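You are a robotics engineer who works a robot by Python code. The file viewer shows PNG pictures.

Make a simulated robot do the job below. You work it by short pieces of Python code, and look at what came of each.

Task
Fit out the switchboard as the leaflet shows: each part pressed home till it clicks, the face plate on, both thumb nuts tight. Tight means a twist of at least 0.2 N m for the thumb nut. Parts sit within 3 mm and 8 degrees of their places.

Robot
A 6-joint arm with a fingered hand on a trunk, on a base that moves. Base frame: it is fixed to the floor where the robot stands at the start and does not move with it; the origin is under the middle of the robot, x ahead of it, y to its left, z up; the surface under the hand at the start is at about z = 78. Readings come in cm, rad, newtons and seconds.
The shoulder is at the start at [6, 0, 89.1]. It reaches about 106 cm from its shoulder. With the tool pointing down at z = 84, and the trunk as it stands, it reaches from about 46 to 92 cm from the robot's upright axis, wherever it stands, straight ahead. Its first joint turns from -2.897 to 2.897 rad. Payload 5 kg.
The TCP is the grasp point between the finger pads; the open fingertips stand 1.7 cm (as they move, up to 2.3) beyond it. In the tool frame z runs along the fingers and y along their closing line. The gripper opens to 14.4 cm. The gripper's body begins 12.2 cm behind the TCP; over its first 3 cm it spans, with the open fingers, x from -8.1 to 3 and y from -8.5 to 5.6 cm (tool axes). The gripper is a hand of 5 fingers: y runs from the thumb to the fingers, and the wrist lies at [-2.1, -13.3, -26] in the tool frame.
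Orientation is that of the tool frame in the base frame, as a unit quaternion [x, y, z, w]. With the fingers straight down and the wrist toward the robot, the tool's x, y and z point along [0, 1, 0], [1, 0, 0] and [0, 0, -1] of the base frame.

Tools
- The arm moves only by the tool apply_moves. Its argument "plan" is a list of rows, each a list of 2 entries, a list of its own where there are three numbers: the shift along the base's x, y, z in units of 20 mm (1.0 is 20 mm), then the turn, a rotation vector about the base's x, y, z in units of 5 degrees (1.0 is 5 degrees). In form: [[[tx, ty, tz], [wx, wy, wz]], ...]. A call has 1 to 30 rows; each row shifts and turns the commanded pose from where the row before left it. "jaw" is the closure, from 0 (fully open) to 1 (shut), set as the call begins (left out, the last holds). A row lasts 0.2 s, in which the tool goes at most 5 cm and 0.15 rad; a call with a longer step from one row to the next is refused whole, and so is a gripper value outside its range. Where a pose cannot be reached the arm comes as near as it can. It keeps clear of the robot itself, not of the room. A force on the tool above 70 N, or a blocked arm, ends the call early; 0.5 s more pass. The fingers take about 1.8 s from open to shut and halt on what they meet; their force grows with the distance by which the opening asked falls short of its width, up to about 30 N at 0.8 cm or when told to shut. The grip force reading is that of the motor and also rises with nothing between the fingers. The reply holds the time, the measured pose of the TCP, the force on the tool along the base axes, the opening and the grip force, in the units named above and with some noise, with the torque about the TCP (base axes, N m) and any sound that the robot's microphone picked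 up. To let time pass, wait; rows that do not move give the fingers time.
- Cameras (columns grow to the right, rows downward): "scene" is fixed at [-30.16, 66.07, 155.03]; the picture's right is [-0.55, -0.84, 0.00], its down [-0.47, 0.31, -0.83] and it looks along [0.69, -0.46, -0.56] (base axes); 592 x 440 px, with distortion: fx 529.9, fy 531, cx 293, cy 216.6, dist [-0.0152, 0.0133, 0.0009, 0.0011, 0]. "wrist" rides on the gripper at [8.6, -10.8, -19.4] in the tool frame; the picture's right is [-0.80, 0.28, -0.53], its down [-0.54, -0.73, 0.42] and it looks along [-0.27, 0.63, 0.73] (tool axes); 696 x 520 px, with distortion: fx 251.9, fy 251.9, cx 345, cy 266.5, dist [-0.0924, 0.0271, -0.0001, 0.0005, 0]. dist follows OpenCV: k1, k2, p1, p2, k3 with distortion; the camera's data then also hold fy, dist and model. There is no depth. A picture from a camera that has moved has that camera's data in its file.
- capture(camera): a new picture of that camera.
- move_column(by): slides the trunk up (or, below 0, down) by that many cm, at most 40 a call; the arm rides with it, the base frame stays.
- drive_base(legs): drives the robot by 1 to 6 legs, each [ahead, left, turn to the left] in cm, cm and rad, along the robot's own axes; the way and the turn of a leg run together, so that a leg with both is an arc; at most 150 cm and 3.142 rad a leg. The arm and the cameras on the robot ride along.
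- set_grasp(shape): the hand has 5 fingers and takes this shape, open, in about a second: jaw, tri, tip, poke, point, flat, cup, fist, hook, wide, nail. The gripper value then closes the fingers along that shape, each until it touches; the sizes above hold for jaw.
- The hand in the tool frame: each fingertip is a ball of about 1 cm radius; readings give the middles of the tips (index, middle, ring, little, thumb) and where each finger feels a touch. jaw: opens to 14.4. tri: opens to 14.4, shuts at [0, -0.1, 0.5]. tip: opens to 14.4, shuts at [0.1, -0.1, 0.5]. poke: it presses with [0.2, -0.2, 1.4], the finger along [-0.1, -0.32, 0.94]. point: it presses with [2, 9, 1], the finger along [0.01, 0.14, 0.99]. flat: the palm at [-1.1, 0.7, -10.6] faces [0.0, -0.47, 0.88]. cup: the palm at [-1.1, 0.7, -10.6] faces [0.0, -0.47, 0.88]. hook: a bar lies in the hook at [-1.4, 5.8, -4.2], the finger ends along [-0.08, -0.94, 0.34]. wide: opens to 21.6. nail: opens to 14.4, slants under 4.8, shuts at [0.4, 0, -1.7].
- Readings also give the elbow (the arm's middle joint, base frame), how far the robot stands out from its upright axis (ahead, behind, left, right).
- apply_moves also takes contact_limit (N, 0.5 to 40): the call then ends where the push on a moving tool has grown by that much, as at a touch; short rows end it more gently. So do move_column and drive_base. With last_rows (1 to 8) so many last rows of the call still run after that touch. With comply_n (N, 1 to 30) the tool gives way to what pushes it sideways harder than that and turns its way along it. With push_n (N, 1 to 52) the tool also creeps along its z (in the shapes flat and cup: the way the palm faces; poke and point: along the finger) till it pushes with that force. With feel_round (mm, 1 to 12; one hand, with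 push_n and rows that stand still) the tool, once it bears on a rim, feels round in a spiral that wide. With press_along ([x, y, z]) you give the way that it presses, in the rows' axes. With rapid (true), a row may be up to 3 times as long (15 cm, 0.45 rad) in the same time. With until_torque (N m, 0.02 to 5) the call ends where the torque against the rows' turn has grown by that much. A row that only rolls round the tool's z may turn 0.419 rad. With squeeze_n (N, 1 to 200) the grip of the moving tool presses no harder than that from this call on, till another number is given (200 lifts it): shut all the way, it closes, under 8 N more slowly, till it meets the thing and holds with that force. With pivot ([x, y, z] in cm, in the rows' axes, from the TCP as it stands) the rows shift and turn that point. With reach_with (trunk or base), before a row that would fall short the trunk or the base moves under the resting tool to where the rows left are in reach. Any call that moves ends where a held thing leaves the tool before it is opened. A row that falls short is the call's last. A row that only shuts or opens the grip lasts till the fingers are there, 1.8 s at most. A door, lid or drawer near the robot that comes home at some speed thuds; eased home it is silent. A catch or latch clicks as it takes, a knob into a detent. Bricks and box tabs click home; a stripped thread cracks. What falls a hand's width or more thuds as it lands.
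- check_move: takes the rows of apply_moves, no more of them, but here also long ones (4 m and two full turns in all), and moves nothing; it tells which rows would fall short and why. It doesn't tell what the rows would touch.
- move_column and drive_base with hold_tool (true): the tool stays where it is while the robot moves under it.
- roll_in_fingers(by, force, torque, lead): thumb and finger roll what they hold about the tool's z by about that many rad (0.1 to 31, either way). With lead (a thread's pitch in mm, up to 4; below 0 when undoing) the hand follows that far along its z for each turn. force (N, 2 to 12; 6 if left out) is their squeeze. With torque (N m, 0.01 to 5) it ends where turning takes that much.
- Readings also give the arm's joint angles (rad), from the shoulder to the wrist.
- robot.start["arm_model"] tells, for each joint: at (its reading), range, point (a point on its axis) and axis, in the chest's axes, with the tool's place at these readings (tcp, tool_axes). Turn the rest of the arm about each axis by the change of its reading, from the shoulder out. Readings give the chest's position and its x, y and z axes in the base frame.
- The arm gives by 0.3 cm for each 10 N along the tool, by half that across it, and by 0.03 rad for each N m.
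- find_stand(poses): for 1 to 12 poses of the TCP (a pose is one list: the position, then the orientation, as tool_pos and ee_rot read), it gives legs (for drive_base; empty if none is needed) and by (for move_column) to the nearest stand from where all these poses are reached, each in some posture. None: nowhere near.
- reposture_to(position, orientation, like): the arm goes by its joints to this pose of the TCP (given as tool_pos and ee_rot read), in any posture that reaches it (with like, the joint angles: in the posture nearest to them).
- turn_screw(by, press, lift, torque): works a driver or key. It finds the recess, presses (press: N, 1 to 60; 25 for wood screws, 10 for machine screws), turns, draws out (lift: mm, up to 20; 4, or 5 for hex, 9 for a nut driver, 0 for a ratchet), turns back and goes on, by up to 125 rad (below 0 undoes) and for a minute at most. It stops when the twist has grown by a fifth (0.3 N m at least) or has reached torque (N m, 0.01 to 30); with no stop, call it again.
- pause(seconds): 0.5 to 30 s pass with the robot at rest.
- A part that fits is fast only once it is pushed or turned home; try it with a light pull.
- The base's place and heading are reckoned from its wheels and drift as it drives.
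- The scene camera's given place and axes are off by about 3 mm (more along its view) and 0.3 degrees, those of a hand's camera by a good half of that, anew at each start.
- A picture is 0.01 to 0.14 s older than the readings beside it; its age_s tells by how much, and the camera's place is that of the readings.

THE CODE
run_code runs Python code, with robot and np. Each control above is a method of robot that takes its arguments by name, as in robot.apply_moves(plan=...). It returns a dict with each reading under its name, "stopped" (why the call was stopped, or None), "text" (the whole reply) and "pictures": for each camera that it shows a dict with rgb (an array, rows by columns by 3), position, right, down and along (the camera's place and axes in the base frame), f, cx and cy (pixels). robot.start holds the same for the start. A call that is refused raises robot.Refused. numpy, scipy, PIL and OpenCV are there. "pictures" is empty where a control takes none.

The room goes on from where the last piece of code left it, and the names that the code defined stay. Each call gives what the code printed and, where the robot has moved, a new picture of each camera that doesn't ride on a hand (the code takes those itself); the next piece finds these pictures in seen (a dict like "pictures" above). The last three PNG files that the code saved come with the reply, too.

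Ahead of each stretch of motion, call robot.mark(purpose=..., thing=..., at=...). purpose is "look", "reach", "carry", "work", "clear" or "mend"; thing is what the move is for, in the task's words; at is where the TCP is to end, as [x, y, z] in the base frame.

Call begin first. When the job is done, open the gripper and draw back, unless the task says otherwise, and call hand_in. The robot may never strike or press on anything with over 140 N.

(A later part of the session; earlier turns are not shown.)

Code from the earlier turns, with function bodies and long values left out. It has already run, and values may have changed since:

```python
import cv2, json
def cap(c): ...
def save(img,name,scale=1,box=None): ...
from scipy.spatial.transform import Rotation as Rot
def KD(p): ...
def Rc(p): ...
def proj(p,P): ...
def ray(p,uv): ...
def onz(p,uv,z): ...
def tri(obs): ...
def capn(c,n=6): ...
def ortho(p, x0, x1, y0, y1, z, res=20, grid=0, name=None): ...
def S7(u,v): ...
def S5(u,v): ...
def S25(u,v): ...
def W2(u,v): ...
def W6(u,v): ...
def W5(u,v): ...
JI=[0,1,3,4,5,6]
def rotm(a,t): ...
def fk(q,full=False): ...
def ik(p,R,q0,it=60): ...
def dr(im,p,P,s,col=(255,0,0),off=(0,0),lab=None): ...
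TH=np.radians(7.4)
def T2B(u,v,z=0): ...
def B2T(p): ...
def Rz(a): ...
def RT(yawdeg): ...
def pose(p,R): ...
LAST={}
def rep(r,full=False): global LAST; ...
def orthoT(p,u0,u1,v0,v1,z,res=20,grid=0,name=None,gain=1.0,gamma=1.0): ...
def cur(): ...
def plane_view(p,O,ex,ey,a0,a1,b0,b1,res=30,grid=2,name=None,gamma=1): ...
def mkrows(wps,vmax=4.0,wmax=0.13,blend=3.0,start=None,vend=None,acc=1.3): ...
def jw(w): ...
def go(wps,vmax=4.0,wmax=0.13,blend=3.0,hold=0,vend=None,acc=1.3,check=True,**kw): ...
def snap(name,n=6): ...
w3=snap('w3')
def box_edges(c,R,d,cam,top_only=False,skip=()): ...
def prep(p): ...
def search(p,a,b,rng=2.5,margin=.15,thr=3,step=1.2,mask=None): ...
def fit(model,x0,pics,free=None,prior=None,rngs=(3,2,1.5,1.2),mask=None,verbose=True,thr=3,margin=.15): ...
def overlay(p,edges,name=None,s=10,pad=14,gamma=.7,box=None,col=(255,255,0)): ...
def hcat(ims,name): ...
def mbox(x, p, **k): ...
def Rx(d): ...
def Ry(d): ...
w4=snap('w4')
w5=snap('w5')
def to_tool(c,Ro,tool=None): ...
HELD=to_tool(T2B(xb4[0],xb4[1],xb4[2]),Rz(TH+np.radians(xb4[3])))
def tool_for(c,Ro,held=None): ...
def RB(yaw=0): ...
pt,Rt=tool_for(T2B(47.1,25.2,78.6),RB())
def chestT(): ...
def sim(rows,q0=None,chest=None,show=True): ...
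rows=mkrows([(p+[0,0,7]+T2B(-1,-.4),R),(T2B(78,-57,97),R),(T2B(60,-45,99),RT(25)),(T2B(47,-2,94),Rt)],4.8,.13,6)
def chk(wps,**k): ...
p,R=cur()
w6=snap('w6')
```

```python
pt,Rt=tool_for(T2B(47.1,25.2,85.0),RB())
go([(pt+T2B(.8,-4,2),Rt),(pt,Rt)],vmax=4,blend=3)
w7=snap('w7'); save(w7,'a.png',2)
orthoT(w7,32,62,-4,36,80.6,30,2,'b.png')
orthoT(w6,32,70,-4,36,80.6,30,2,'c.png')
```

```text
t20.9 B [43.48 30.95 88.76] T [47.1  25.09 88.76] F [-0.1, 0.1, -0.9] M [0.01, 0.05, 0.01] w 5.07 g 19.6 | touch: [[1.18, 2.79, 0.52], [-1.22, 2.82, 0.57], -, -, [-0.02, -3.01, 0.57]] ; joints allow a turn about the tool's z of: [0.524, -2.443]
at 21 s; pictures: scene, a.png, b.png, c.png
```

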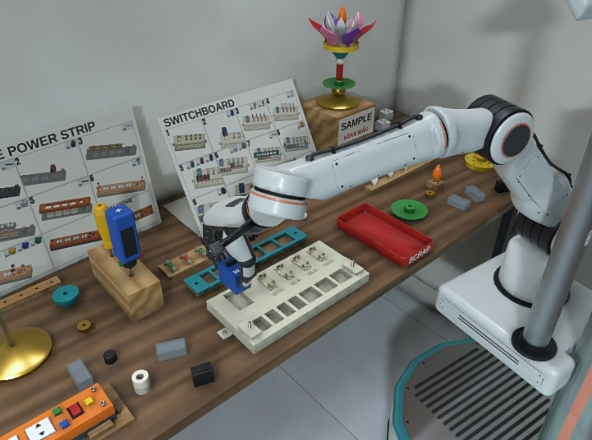

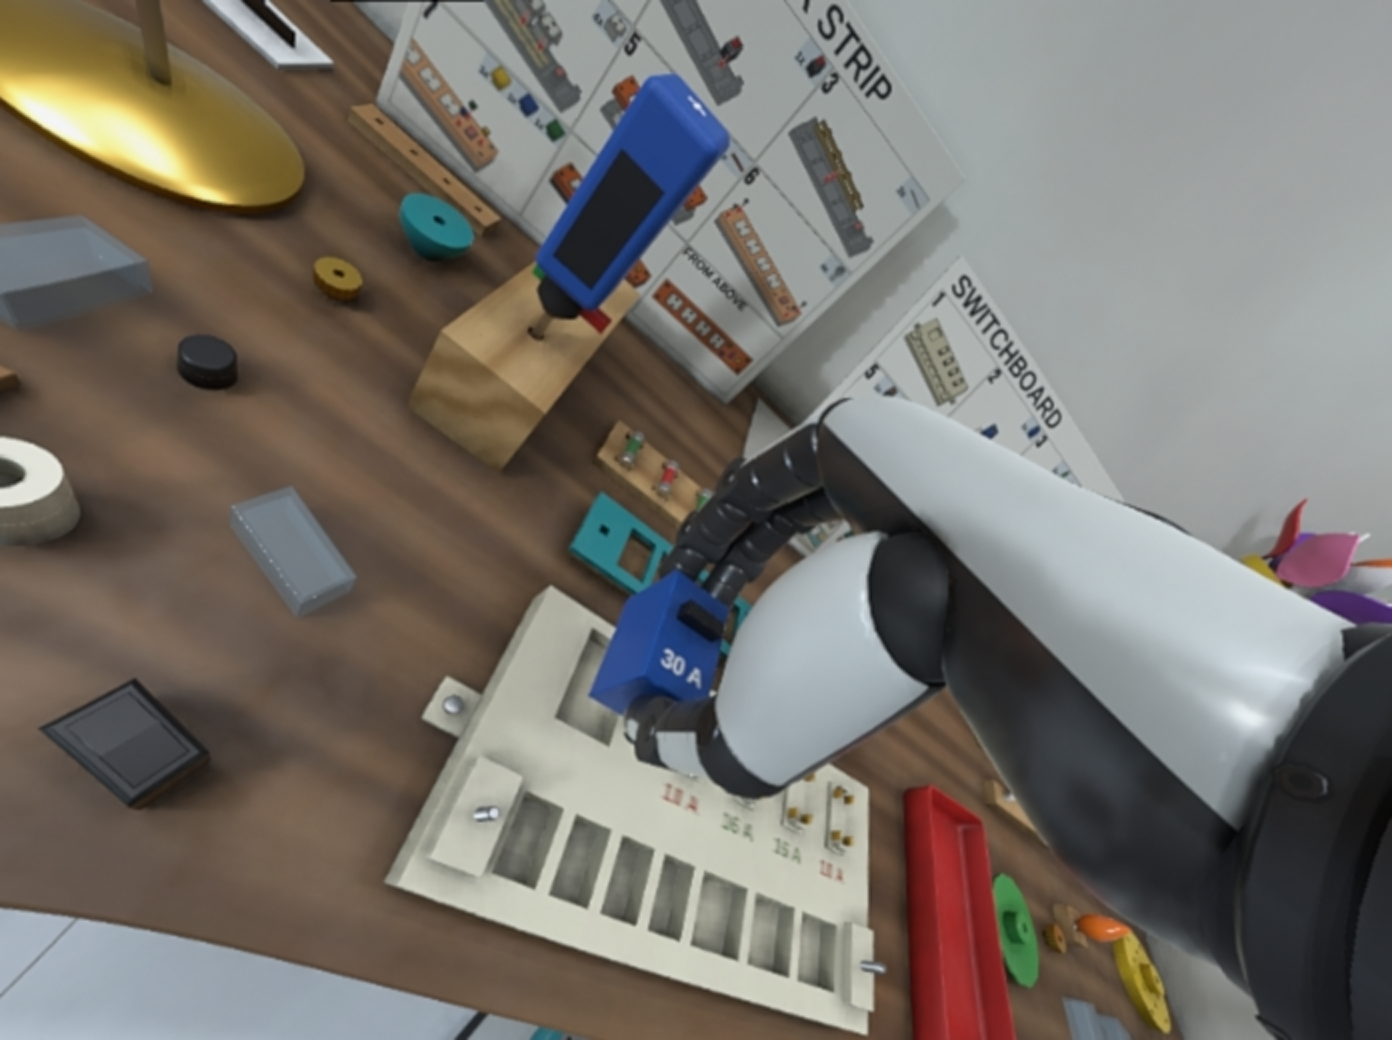

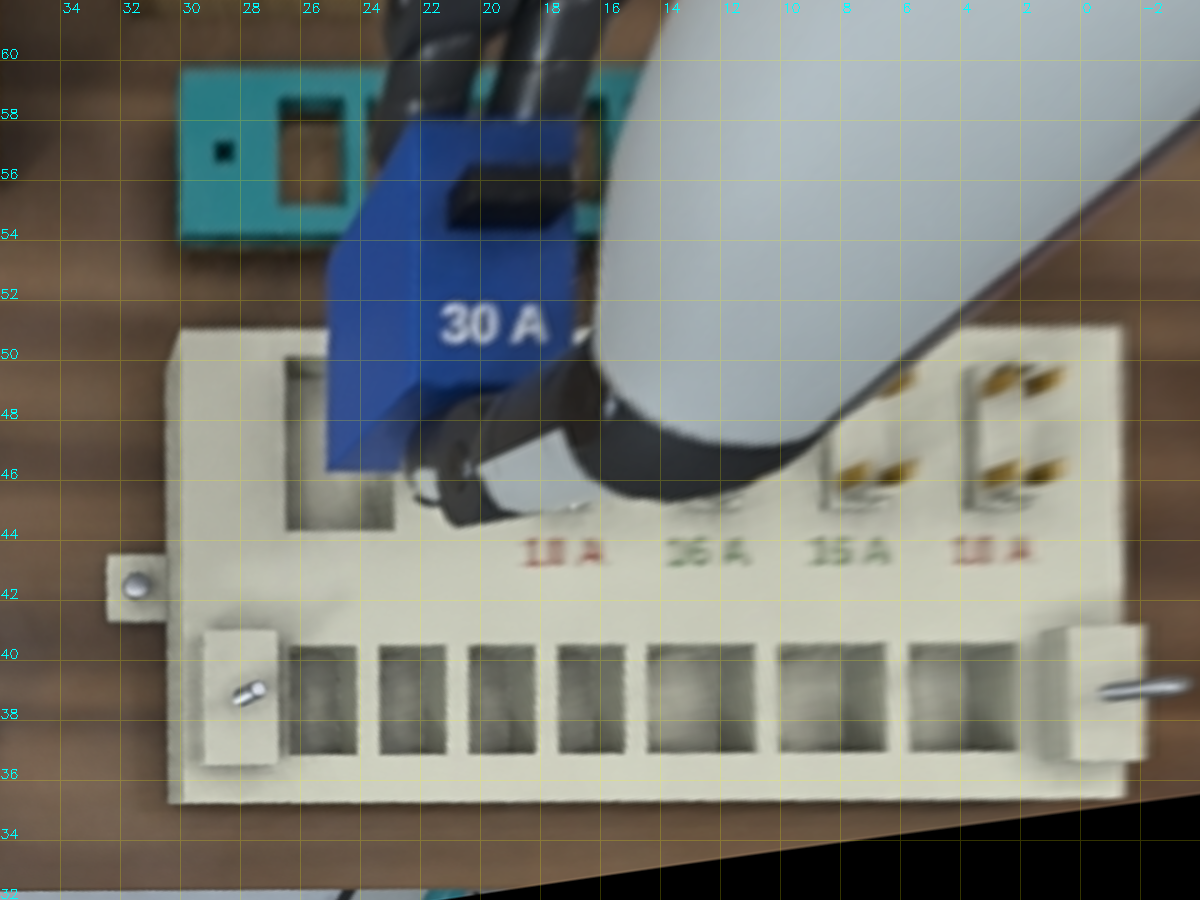

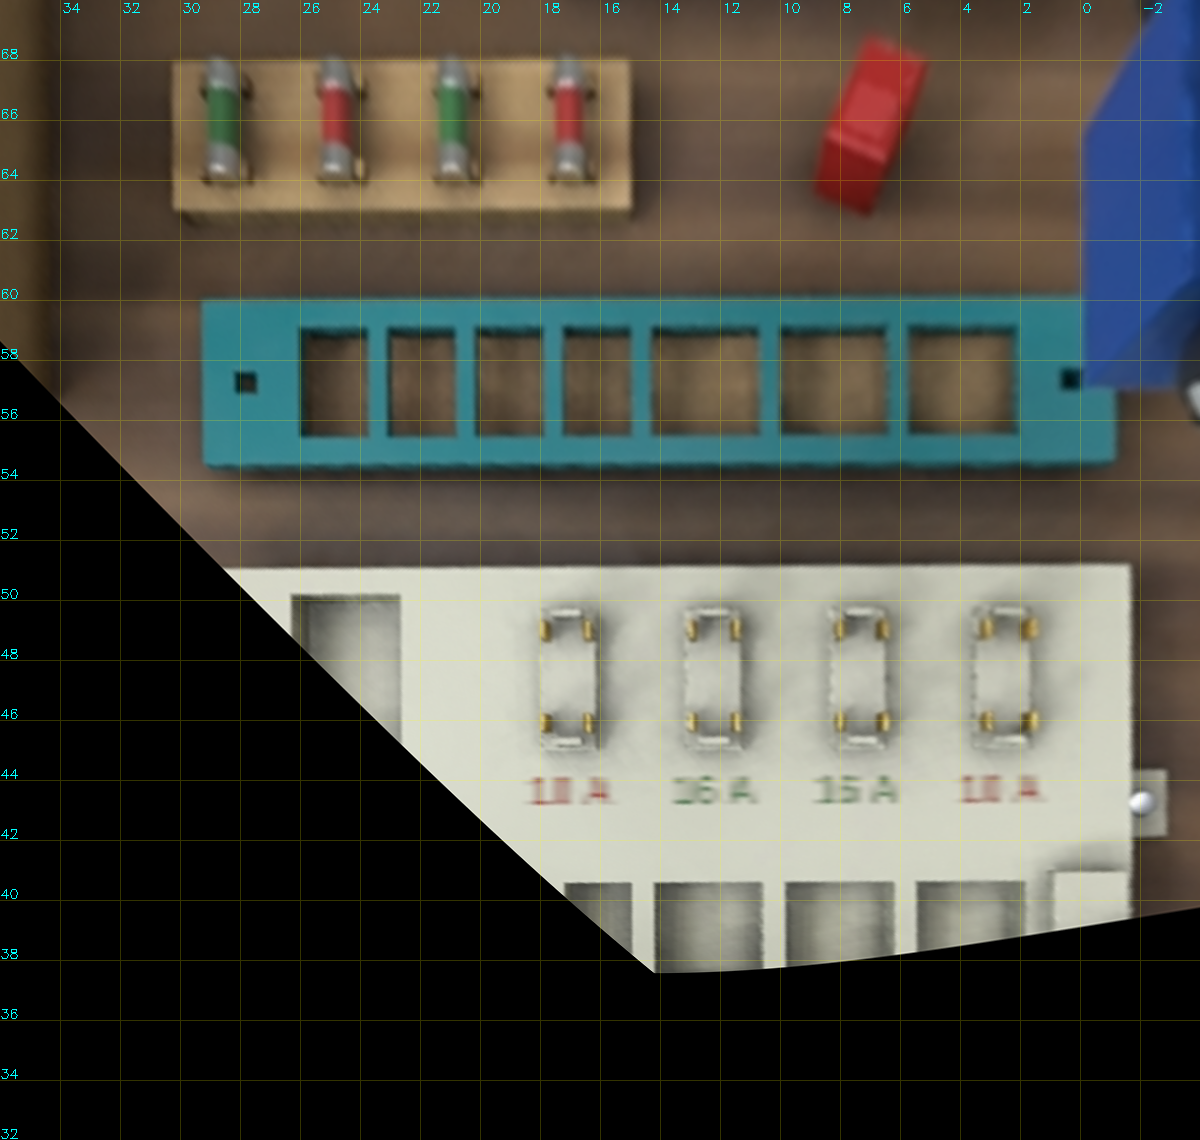

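```python
from matplotlib.path import Path as MPath
```

```text
Traceback (most recent call last):
  File "code21", line 2, in <module>
    from matplotlib.path import Path as MPath
ModuleNotFoundError: No module named 'matplotlib'
at 21 s; pictures: none, as the robot has not moved
```

```python
HANDPOLY=np.array([(655,570),(690,490),(735,450),(815,400),(860,385),(960,405),(1392,590),(1392,1040),(1240,1040),(1210,960),(1080,900),(990,790),(935,700),(790,810),(735,810),(690,790),(625,760),(612,715),(640,685),(705,690),(715,640),(740,600),(700,605)])/2
def polymask(polys,grow=2):
    m=np.zeros((520,696),np.uint8)
    for pl in polys: cv2.fillPoly(m,[np.round(pl).astype(np.int32)],1)
    return cv2.dilate(m,np.ones((2*grow+1,2*grow+1),np.uint8))
def hull(p,c,R,d):
    P=np.array([c+R@np.array([i*d[0]/2,j*d[1]/2,k*d[2]]) for i in(-1,1) for j in(-1,1) for k in(0,1)])
    return cv2.convexHull(proj(p,P).astype(np.float32))[:,0]
def usemask(p,q):
    if 'mask' not in p: return np.ones(len(q),bool)
    i=np.clip(np.round(q).astype(int),0,[695,519]); return p['mask'][i[:,1],i[:,0]]==0
def held_pose(tool=None,held=None):
    p,R=cur() if tool is None else tool; t,Rr=HELD if held is None else held
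    return p+R@t,R@Rr
DB=np.array([5.83,3.6,4.4])
for w in (w6,w7): w['mask']=polymask([HANDPOLY,hull(w,*held_pose(w['tool']),DB+[0,0,.6])],3)
# board params: 0 u,1 v,2 z,3 yaw,4 W,5 L,6 row a,7 row len,8 small w,9 big w,10..16 pocket b,17 brk a,18 brk b,19 brk len,20 brk w
def rect(n,O,R,a,b,la,lb,z=0):
    P=lambda i,j:O+R@np.array([a+i*la/2,b+j*lb/2,z])
    return [(n+'N',P(-1,-1),P(-1,1)),(n+'F',P(1,-1),P(1,1)),(n+'R',P(-1,-1),P(1,-1)),(n+'L',P(-1,1),P(1,1))]
def bframe(x): return T2B(x[0],x[1],x[2]),RB(x[3])
def mboard(x,p):
    O,R=bframe(x); E=rect('B',O,R,0,0,x[4],x[5])
    for i in range(7): E+=rect('p%d'%i,O,R,x[6],x[10+i],x[7],x[8] if i<4 else x[9])
    E+=rect('k',O,R,x[17],x[18],x[19],x[20])
    return [e for e in E if e[0] not in p.get('skip',())]
x0=np.array([43.2,14.1,80.35,.2,15.9,31.8,-4.45,3.65,2.3,3.65,11,8,5,2,-1.65,-6.05,-10.45,4.15,10.4,5.85,3.7])
w7['skip']=('BL','p0L'); w6['skip']=()
xB=fit(mboard,x0,[w6,w7],mask=usemask,verbose=2,rngs=(4,3,2,1.5,1.2))
overlay(w7,mboard(xB,w7),'a.png',s=5,gamma=1.3,col=(255,0,0))
overlay(w6,mboard(xB,w6),'b.png',s=4,gamma=1.3,col=(255,0,0),box=(0,240,310,520))
def mheld(D,held0,skip=()):
    def f(x,p):
        t,Rr=held0; c,Ro=held_pose(p['tool'],held0)
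        Rn=Ro@Rot.from_rotvec(np.radians(x[3:6])).as_matrix(); mid=np.array([0,0,D[2]*.8])
        cn=c+Ro@(x[:3]+mid)-Rn@mid
        return box_edges(cn,Rn,D,p['position'],skip=skip)
    return f
def upd_held(D,held0,x):
    t,Rr=held0; Rn=Rr@Rot.from_rotvec(np.radians(x[3:6])).as_matrix(); mid=np.array([0,0,D[2]*.8])
    return t+Rr@(x[:3]+mid)-Rn@mid,Rn
f=mheld(DB,HELD,skip=('x-1b','x-1t','v-1-1'))
pr={2:(0,.05),3:(0,1),4:(0,1)}
for w in (w5,w6,w7): xh=fit(f,np.zeros(6),[w],prior=pr,verbose=2)
overlay(w7,f(xh,w7),'c.png',s=9,pad=25)
```

```text
fit [43.263, 12.945, 80.32, 0.253, 15.886, 29.563, -4.506, 3.658, 2.26, 3.662, 12.186, 9.179, 6.17, 3.167, -0.541, -4.956, -9.36, 4.134, 11.609, 5.85, 3.689] rms 0.15 med 0.07 n 1442
{(0, 'BF'): (-0.05, 187), (0, 'BR'): (-0.04, 98), (0, 'p3F'): (0.08, 24), (0, 'p3R'): (-0.03, 52), (0, 'p4F'): (0.08, 31), (0, 'p4R'): (-0.05, 45), (0, 'p4L'): (-0.05, 64), (0, 'p5F'): (0.08, 26), (0, 'p5R'): (-0.05, 28), (0, 'p5L'): (0.08, 42), (0, 'p6F'): (0.08, 22), (0, 'p6R'): (-0.06, 15), (0, 'p6L'): (-0.06, 26), (0, 'kF'): (-0.05, 30), (0, 'kR'): (-0.05, 59), (0, 'kL'): (0.07, 8), (1, 'BN'): (-0.05, 135), (1, 'BR'): (0.08, 57), (1, 'p0N'): (-0.05, 13), (1, 'p0F'): (-0.3, 12), (1, 'p0R'): (-0.06, 24), (1, 'p1N'): (0.07, 12), (1, 'p1F'): (-0.17, 11), (1, 'p1R'): (-0.04, 23), (1, 'p1L'): (0.03, 24), (1, 'p2N'): (-0.05, 11), (1, 'p2F'): (-0.23, 10), (1, 'p2R'): (-0.04, 23), (1, 'p2L'): (-0.04, 23), (1, 'p3N'): (-0.05, 10), (1, 'p3F'): (-0.17, 9), (1, 'p3R'): (-0.05, 22), (1, 'p3L'): (-0.05, 22), (1, 'p4N'): (-0.05, 14), (1, 'p4F'): (-0.17, 13), (1, 'p4R'): (0.07, 21), (1, 'p4L'): (0.07, 22), (1, 'p5N'): (-0.05, 12), (1, 'p5F'): (-0.17, 12), (1, 'p5R'): (0.07, 20), (1, 'p5L'): (-0.05, 21), (1, 'p6N'): (-0.05, 11), (1, 'p6F'): (-0.17, 10), (1, 'p6R'):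 (0.57, 19), (1, 'p6L'): (0.07, 20), (1, 'kN'): (-0.03, 18), (1, 'kF'): (-0.3, 3), (1, 'kL'): (-0.06, 28)}
fit [0.072, -0.039, -0.089, 0.004, 0.404, 0.24] rms 0.31 med 0.18 n 145
{(0, 'y-1t'): (0.19, 31), (0, 'v-1+1'): (0.11, 16), (0, 'y+1b'): (-0.03, 30), (0, 'x+1t'): (0.06, 19), (0, 'y+1t'): (-0.01, 32), (0, 'v+1+1'): (0.08, 17)}
fit [0.549, -0.308, -0.411, 2.38, 0.387, 0.579] rms 0.28 med 0.14 n 140
{(0, 'y-1t'): (0.08, 31), (0, 'v-1+1'): (-0.08, 17), (0, 'y+1b'): (-0.02, 29), (0, 'x+1t'): (-0.03, 18), (0, 'y+1t'): (-0.07, 28), (0, 'v+1+1'): (-0.02, 17)}
fit [0.427, -0.229, -0.481, 2.728, 0.104, 0.723] rms 0.29 med 0.19 n 142
{(0, 'y-1t'): (0.13, 30), (0, 'v-1+1'): (-0.05, 17), (0, 'y+1b'): (-0.04, 29), (0, 'x+1t'): (0.08, 18), (0, 'y+1t'): (-0.17, 31), (0, 'v+1+1'): (0.07, 17)}
at 21 s; pictures: a.png, b.png, c.png
```

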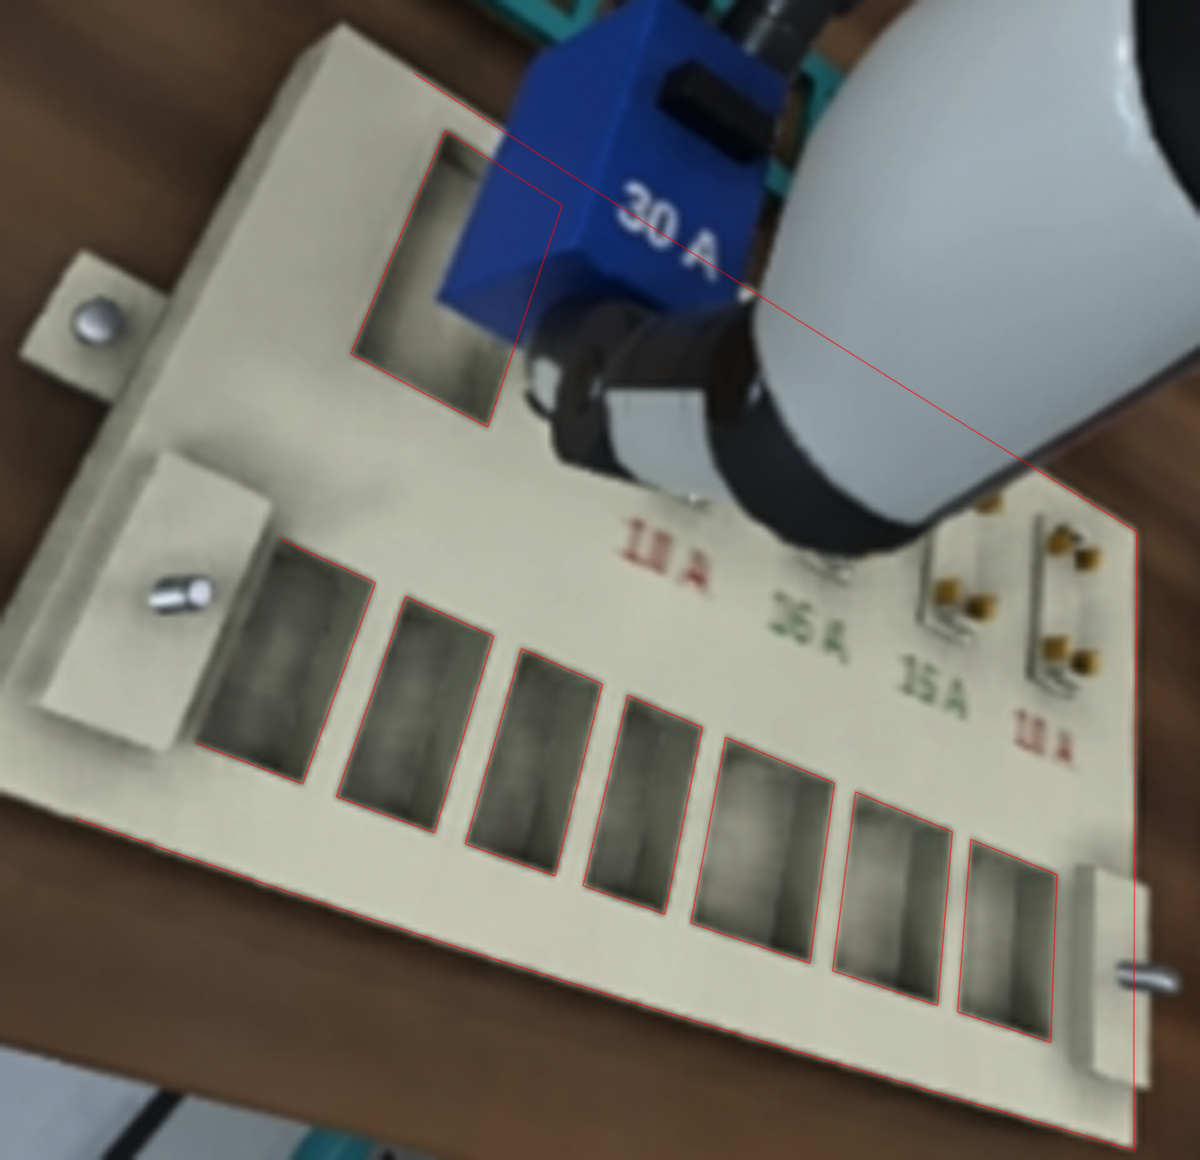

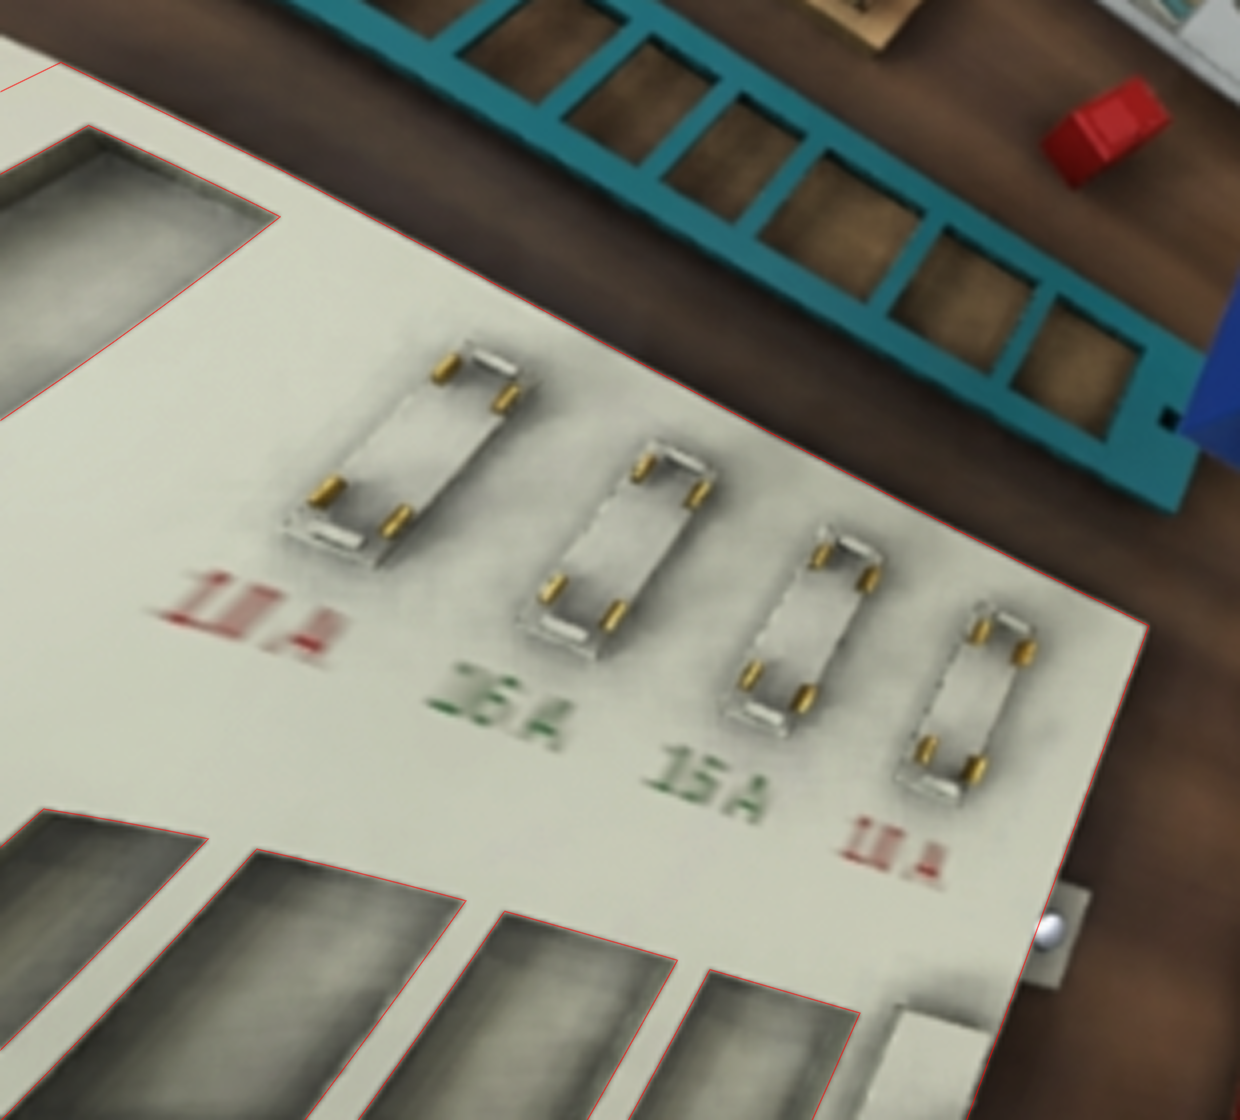

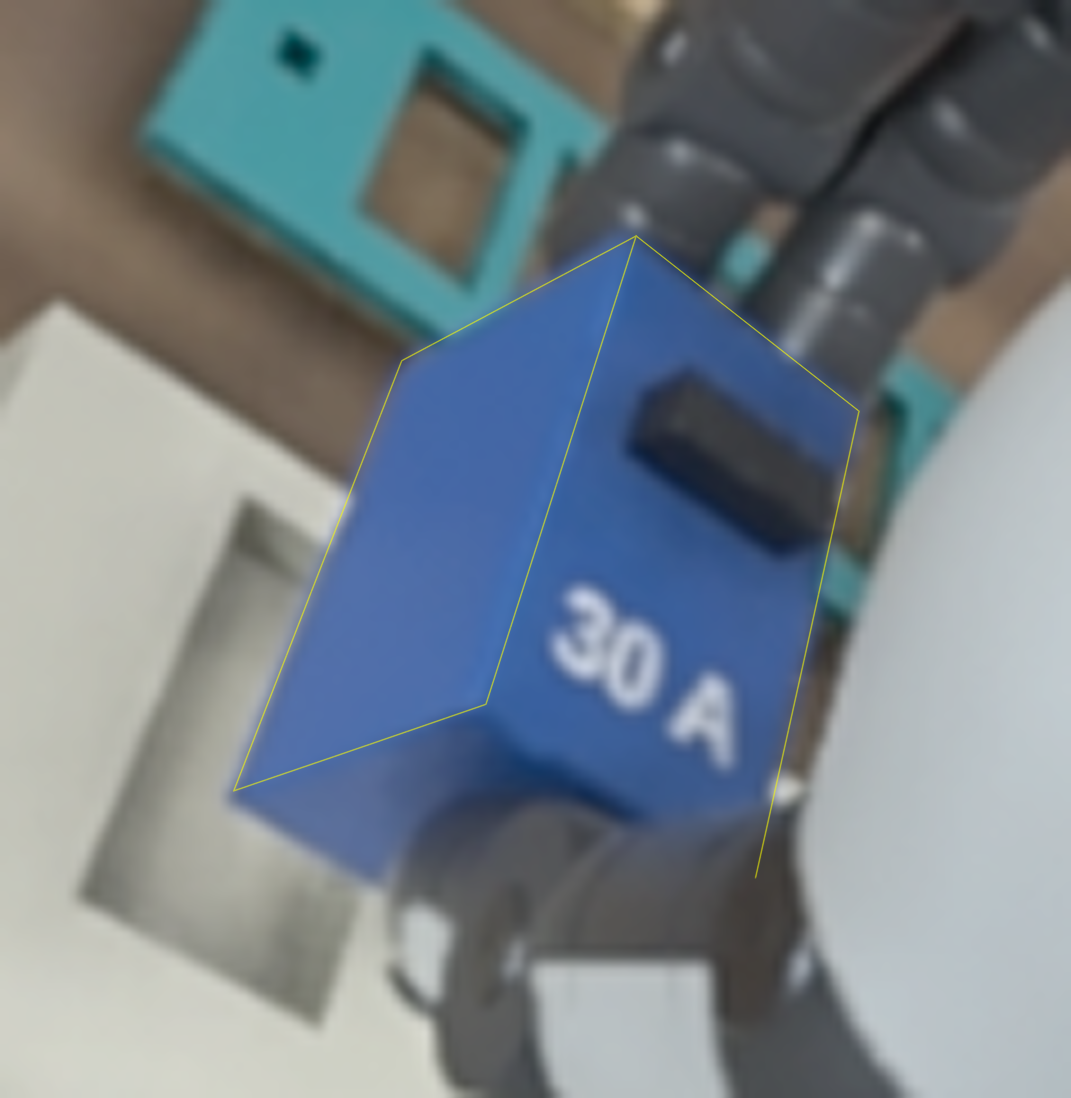

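```python
def shift(pa,pb,box):
    a=cv2.cvtColor(pa['rgb'],cv2.COLOR_RGB2GRAY).astype(np.float32)[box[1]:box[3],box[0]:box[2]]
    b=cv2.cvtColor(pb['rgb'],cv2.COLOR_RGB2GRAY).astype(np.float32)[box[1]-5:box[3]+5,box[0]-5:box[2]+5]
    a=cv2.resize(a,None,fx=8,fy=8,interpolation=cv2.INTER_CUBIC); b=cv2.resize(b,None,fx=8,fy=8,interpolation=cv2.INTER_CUBIC)
    m=cv2.matchTemplate(b,a,cv2.TM_CCOEFF_NORMED); _,s,_,l=cv2.minMaxLoc(m); return np.array(l)/8-5,round(s,2)
print(shift(w5,w7,(328,321,354,344)),shift(w5,w6,(328,321,354,344)),shift(w5,w7,(336,297,358,320)))
# re-centre the board model
dB=(31.8-xB[5])/2; O,Rb=bframe(xB); O2=B2T(O+Rb@[0,dB,0]); xB[:2]=O2[:2]; xB[5]=31.8; xB[10:17]-=dB; xB[18]-=dB
print(np.round(xB,3).tolist())
def bp(a,b,z=0,x=None):
    O,R=bframe(xB if x is None else x); return O+R@np.array([a,b,z])
def inb(P,x=None):
    O,R=bframe(xB if x is None else x); return (np.array(P)-O)@R
f=mheld(DB,HELD,skip=('x-1t','v-1-1','y+1t','v-1+1'))
w7['mask']=polymask([np.array([(625,760),(612,715),(640,685),(705,690),(715,640),(760,700),(700,800)])/2],2)
xh=fit(f,np.zeros(6),[w7],free=[0,1,5],verbose=2,mask=usemask)
print(HELD[0]+HELD[1]@[0,0,3.2])
```

```text
(array([ 0.12, -0.5 ]), 0.95) (array([ 0.38, -0.62]), 0.94) (array([-1.12, -1.12]), 0.77)
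[43.258, 14.063, 80.32, 0.253, 15.886, 31.8, -4.506, 3.658, 2.26, 3.662, 11.068, 8.06, 5.051, 2.048, -1.659, -6.074, -10.478, 4.134, 10.491, 5.85, 3.689]
fit [0.017, 0.1, 0.0, 0.0, 0.0, 0.471] rms 0.38 med 0.16 n 77
{(0, 'x-1b'): (-0.78, 6), (0, 'y-1t'): (0.97, 5), (0, 'y+1b'): (-0.1, 30), (0, 'x+1t'): (0.09, 19), (0, 'v+1+1'): (-0.03, 17)}
[ 0.08 -0.04  0.52]
at 21 s; pictures: none, as the robot has not moved
```

```python
HELD=upd_held(DB,HELD,np.array([0.02,.05,0,0,0,.2]))
pt,Rt=tool_for(bp(xB[17],xB[18],.4),bframe(xB)[1])
go([(pt,Rt)],vmax=2,acc=.8)
w8=snap('w8')
c,Ro=held_pose(); print('part in board',inb(c)-[xB[17],xB[18],0],np.degrees(Rot.from_matrix(bframe(xB)[1].T@Ro).as_rotvec()))
w8['mask']=polymask([HANDPOLY,hull(w8,c,Ro,DB+[0,0,.6])],3); w8['skip']=('BL','p0L')
xB8=fit(mboard,xB,[w8],free=[0,1,3],mask=usemask)
E=box_edges(c,Ro,DB,w8['position'])+rect('k',*bframe(xB8),*xB8[17:21])
overlay(w8,E,'a.png',s=10,pad=12,gamma=.9)
O,Rb=bframe(xB8)
plane_view(w8,bp(xB[17],xB[18],0,xB8),-Rb[:,1],-Rb[:,0],-4,4,-5,5,90,1,'b.png')
```

```text
t22.1 B [43.8  30.4  84.51] T [47.35 24.51 84.51] F [0.0, -0.3, -1.0] M [0.0, 0.03, 0.0] w 5.07 g 20.1 | touch: [[1.19, 2.79, 0.54], [-1.15, 2.83, 0.5], -, -, [0.03, -3.05, 0.5]] ; joints allow a turn about the tool's z of: [0.698, -2.618]
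part in board [0.03 0.02 0.46] [0.12 0.04 0.01]
fit [43.279, 14.104, 80.32, 0.134, 15.886, 31.8, -4.506, 3.658, 2.26, 3.662, 11.068, 8.06, 5.051, 2.048, -1.659, -6.074, -10.478, 4.134, 10.491, 5.85, 3.689] rms 0.15 med 0.08 n 692
at 22 s; pictures: scene, a.png, b.png
```

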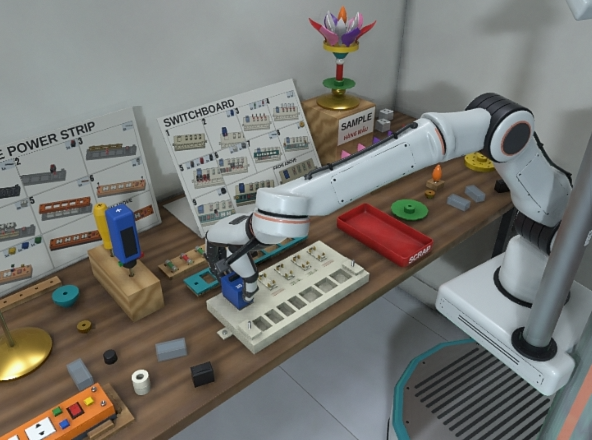

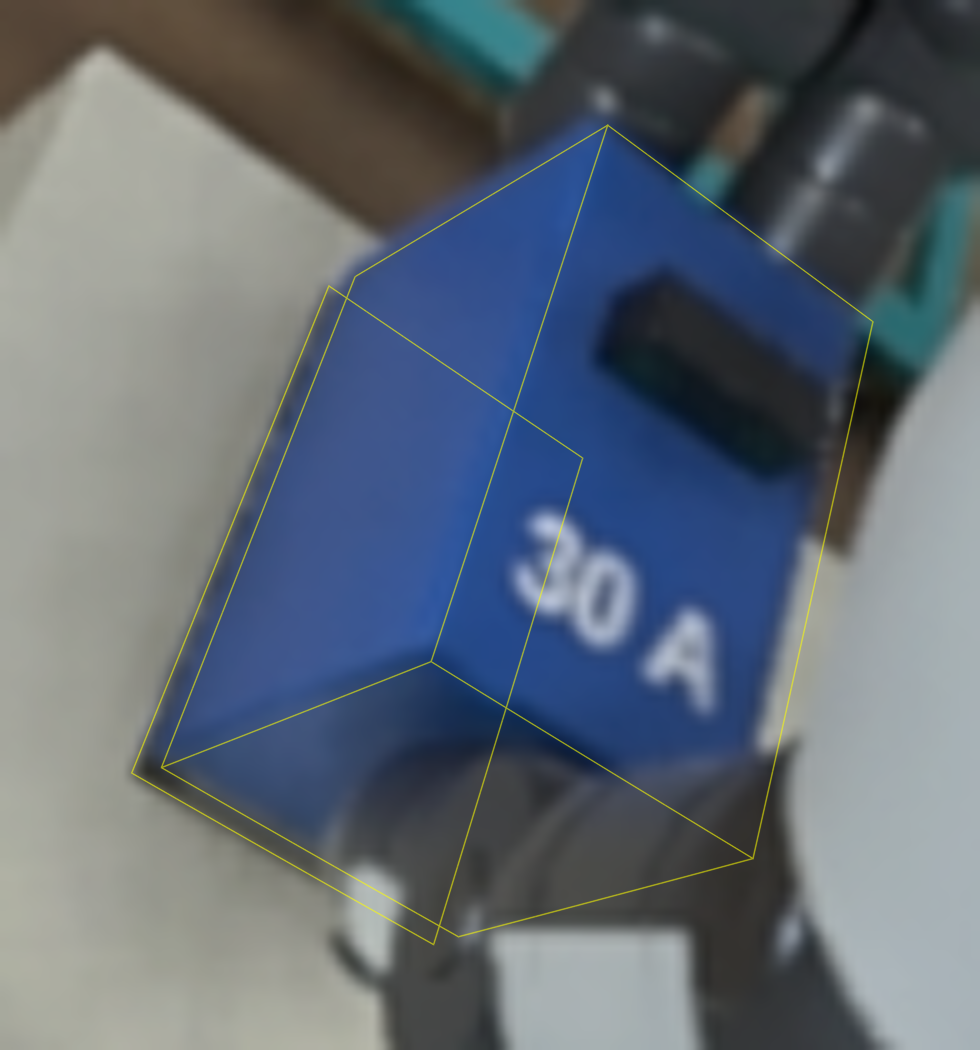

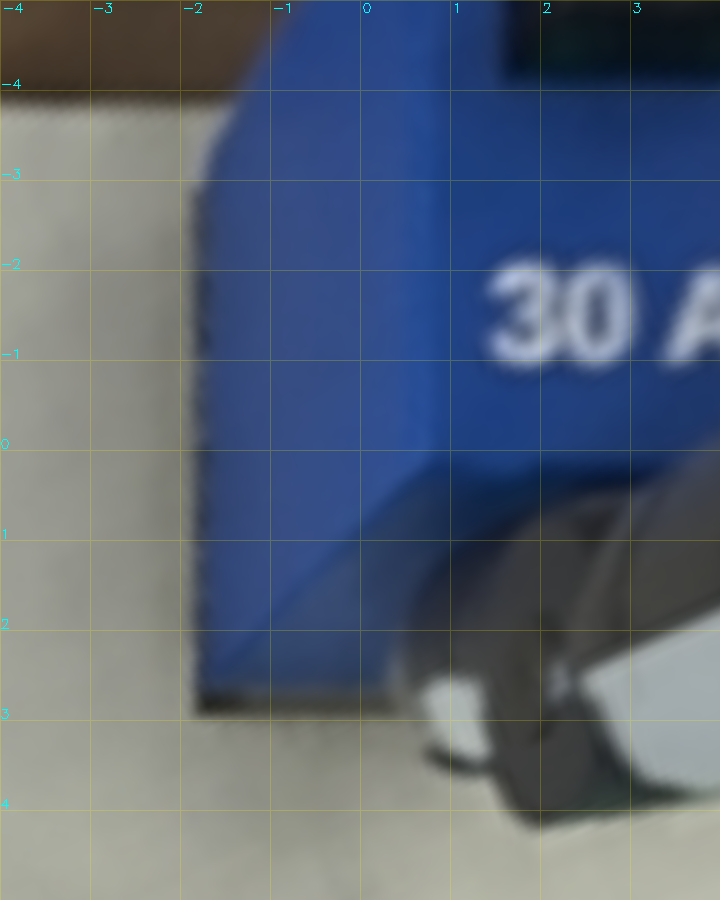

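```python
def rbox_edges(c,R,d,cam,r=.15,skip=(),sil_only=False):
    out=[]; h=np.array(d,float); hh=h/2-r; mid=c+R@np.array([0,0,h[2]/2]); I=np.eye(3)
    def add(n,ax,i,si,j,sj):
        e=R@I[ax]; n1=si*(R@I[i]); n2=sj*(R@I[j]); m=mid+hh[i]*n1+hh[j]*n2
        v=cam-m; v=v-(v@e)*e; v/=np.linalg.norm(v); a1,a2=n1@v,n2@v
        if a1<=0.0 and a2<=0.0: return
        if a1>0 and a2>0:
            if sil_only or min(a1,a2)<.12: return
            off=(n1+n2)/np.sqrt(2)
        else:
            off=np.cross(e,v); off*=np.sign(off@(n1+n2))
        if n in skip: return
        out.append((n,m+r*off-e*h[ax]/2,m+r*off+e*h[ax]/2))
    for s in(-1,1):
        for k in(0,1):
            add('x%+d%s'%(s,'bt'[k]),1,0,s,2,2*k-1); add('y%+d%s'%(s,'bt'[k]),0,1,s,2,2*k-1)
        for t in(-1,1): add('v%+d%+d'%(s,t),2,0,s,1,t)
    return out
def mrbox(x,p): return rbox_edges(T2B(x[0],x[1],x[2]),RB(x[3]),x[4:7],p['position'],x[7],skip=p.get('rskip',()))
w4['rskip']=('v-1-1',); w4['mask']=polymask([np.array([(305,358),(340,352),(360,350),(360,400),(305,400)])],1)
xr=fit(mrbox,[85.12,-55.42,78.12,43.3,5.8,3.6,4.4,.15],[w3,w4],free=[0,1,3,4,5,6,7],mask=usemask,verbose=2)
def mheld(D,held0,r=.15,skip=(),sil_only=False):
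    def f(x,p):
        c,Ro=held_pose(p['tool'],upd_held(D,held0,x))
        return rbox_edges(c,Ro,D,p['position'],r,skip=skip,sil_only=sil_only)
    return f
THUMB7=np.array([(625,760),(612,715),(625,700),(640,692),(705,690),(715,660),(760,700),(700,800)])/2
w8['mask']=polymask([THUMB7],1); w7['mask']=w8['mask']
for r_ in (.1,.2):
    f=mheld(DB,HELD,r_,skip=('x-1t','v-1-1'))
    xh=fit(f,np.zeros(6),[w7,w8],free=[0,1,5],verbose=2,mask=usemask,rngs=(2,1.2,1))
    xh=fit(f,np.zeros(6),[w7,w8],free=[0,1,3,4,5],verbose=1,mask=usemask,rngs=(2,1.2,1))
    c,Ro=held_pose(None,upd_held(DB,HELD,xh)); print('part in board',inb(c,xB8)-[xB[17],xB[18],0],np.degrees(Rot.from_matrix(bframe(xB8)[1].T@Ro).as_rotvec()))
hcat([overlay(w8,f(xh,w8),s=9,pad=12,gamma=.9),overlay(w4,mrbox(xr,w4),s=9,pad=12)],'a.png')
```

```text
fit [85.14, -55.429, 78.12, 43.971, 5.92, 3.659, 4.399, 0.101] rms 0.42 med 0.29 n 301
{(0, 'x-1b'): (-0.53, 14), (0, 'x-1t'): (-0.55, 15), (0, 'y-1t'): (-0.12, 24), (0, 'v-1-1'): (0.43, 6), (0, 'v-1+1'): (0.84, 4), (0, 'y+1b'): (0.21, 23), (0, 'x+1t'): (-0.44, 14), (0, 'y+1t'): (0.01, 24), (0, 'v+1+1'): (0.07, 8), (1, 'x-1b'): (0.57, 8), (1, 'x-1t'): (0.3, 16), (1, 'y-1t'): (-0.25, 32), (1, 'v-1+1'): (-0.09, 16), (1, 'y+1b'): (0.08, 31), (1, 'x+1t'): (0.3, 18), (1, 'y+1t'): (-0.07, 31), (1, 'v+1+1'): (-0.18, 17)}
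fit [0.035, 0.07, 0.0, 0.0, 0.0, 0.102] rms 0.35 med 0.22 n 218
{(0, 'x-1b'): (-0.01, 7), (0, 'y-1t'): (0.12, 16), (0, 'v-1+1'): (0.1, 15), (0, 'y+1b'): (-0.01, 30), (0, 'x+1t'): (-0.01, 19), (0, 'y+1t'): (0.12, 23), (0, 'v+1+1'): (0.0, 17), (1, 'x-1b'): (0.62, 6), (1, 'y-1t'): (-0.0, 10), (1, 'v-1+1'): (0.22, 11), (1, 'y+1b'): (0.35, 15), (1, 'x+1t'): (-0.0, 19), (1, 'y+1t'): (-0.63, 29), (1, 'v+1+1'): (0.38, 1)}
fit [0.086, 0.016, 0.0, 1.736, 1.662, 0.109] rms 0.38 med 0.24 n 208
part in board [-0.03  0.11  0.47] [1.85 1.7  0.24]
fit [0.069, 0.085, 0.0, 0.0, 0.0, 0.426] rms 0.42 med 0.28 n 213
{(0, 'x-1b'): (0.59, 7), (0, 'y-1t'): (-0.46, 14), (0, 'v-1+1'): (-0.17, 15), (0, 'y+1b'): (0.2, 30), (0, 'x+1t'): (-0.17, 19), (0, 'y+1t'): (0.08, 17), (0, 'v+1+1'): (0.0, 17), (1, 'x-1b'): (0.21, 3), (1, 'y-1t'): (0.34, 15), (1, 'v-1+1'): (0.08, 9), (1, 'y+1b'): (0.47, 17), (1, 'x+1t'): (-0.15, 19), (1, 'y+1t'): (-0.67, 29), (1, 'v+1+1'): (0.38, 2)}
fit [0.079, 0.028, 0.0, 2.021, 0.395, 0.411] rms 0.44 med 0.31 n 222
part in board [0.04 0.14 0.46] [2.14 0.43 0.54]
at 22 s; pictures: a.png
```

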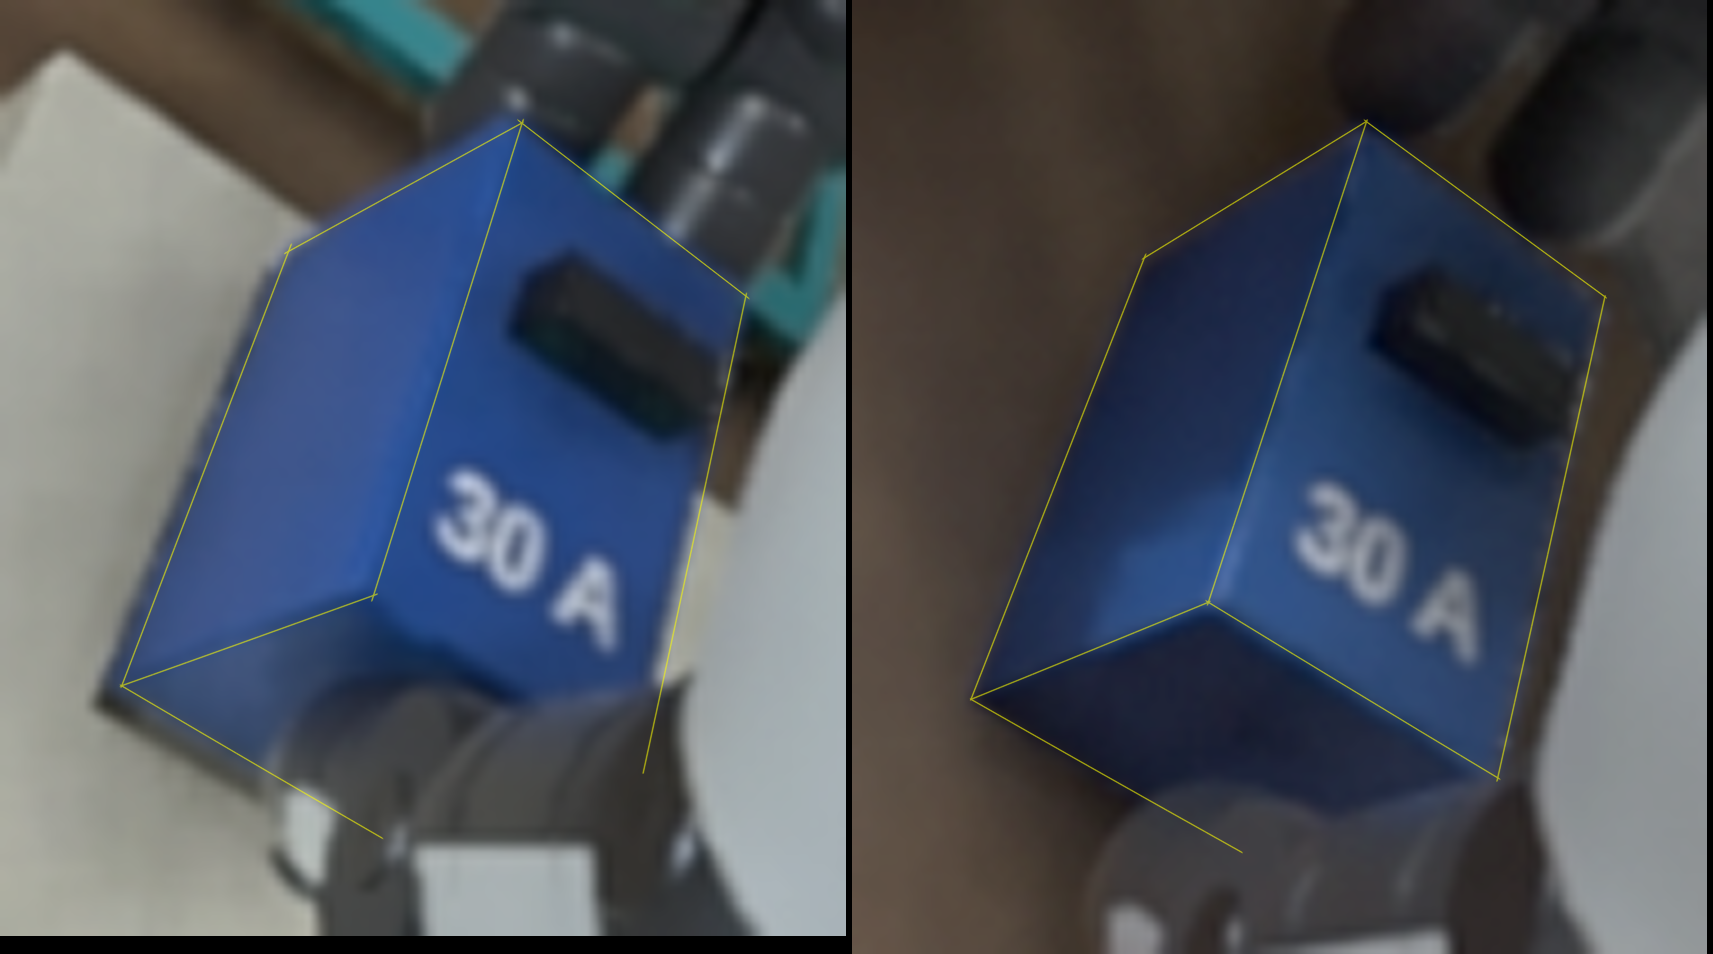

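```python
xB=xB8.copy(); xB[3]=.18
HELD=upd_held(DB,HELD,np.array([0.02,.07,0,0.5,0.3,.1]))
def part_report(a,b,held=None):
    c,Ro=held_pose(None,held); print('part in board',inb(c)-[a,b,0],'rot',np.degrees(Rot.from_matrix(bframe(xB)[1].T@Ro).as_rotvec()))
part_report(xB[17],xB[18])
Rb=bframe(xB)[1]
p1,Rt=tool_for(bp(xB[17],xB[18],.25),Rb); p2,_=tool_for(bp(xB[17],xB[18],-2.0),Rb)
rows=mkrows([(p1,Rt)],vmax=.3)+mkrows([(p2,Rt)],vmax=.25,start=(p1,Rt))
r=rep(robot.apply_moves(plan=rows,contact_limit=5))
part_report(xB[17],xB[18])
w9=snap('w9'); c,Ro=held_pose(); overlay(w9,rbox_edges(c,Ro,DB,w9['position'])+rect('k',*bframe(xB),*xB[17:21]),'a.png',s=8,pad=20,gamma=.9);
```

```text
part in board [-0.01  0.08  0.46] rot [0.62 0.34 0.19]
t23.3 B [43.83 30.46 84.16] T [47.39 24.56 84.16] F [-1.4, 0.3, -1.2] M [0.0, 0.12, -0.02] w 5.11 g 20.2 | touch: [[1.21, 2.75, 0.57], [-1.17, 2.71, 0.5], -, -, [0.04, -3.08, 0.53]] ; joints allow a turn about the tool's z of: [0.698, -2.618] ; stopped in row 4: the force on the tool changed by as much as was asked; the commanded pose now lies on the row's line, as far along as the tool got
part in board [0.05 0.11 0.11] rot [0.19 0.12 0.27]
at 23 s; pictures: scene, a.png
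```

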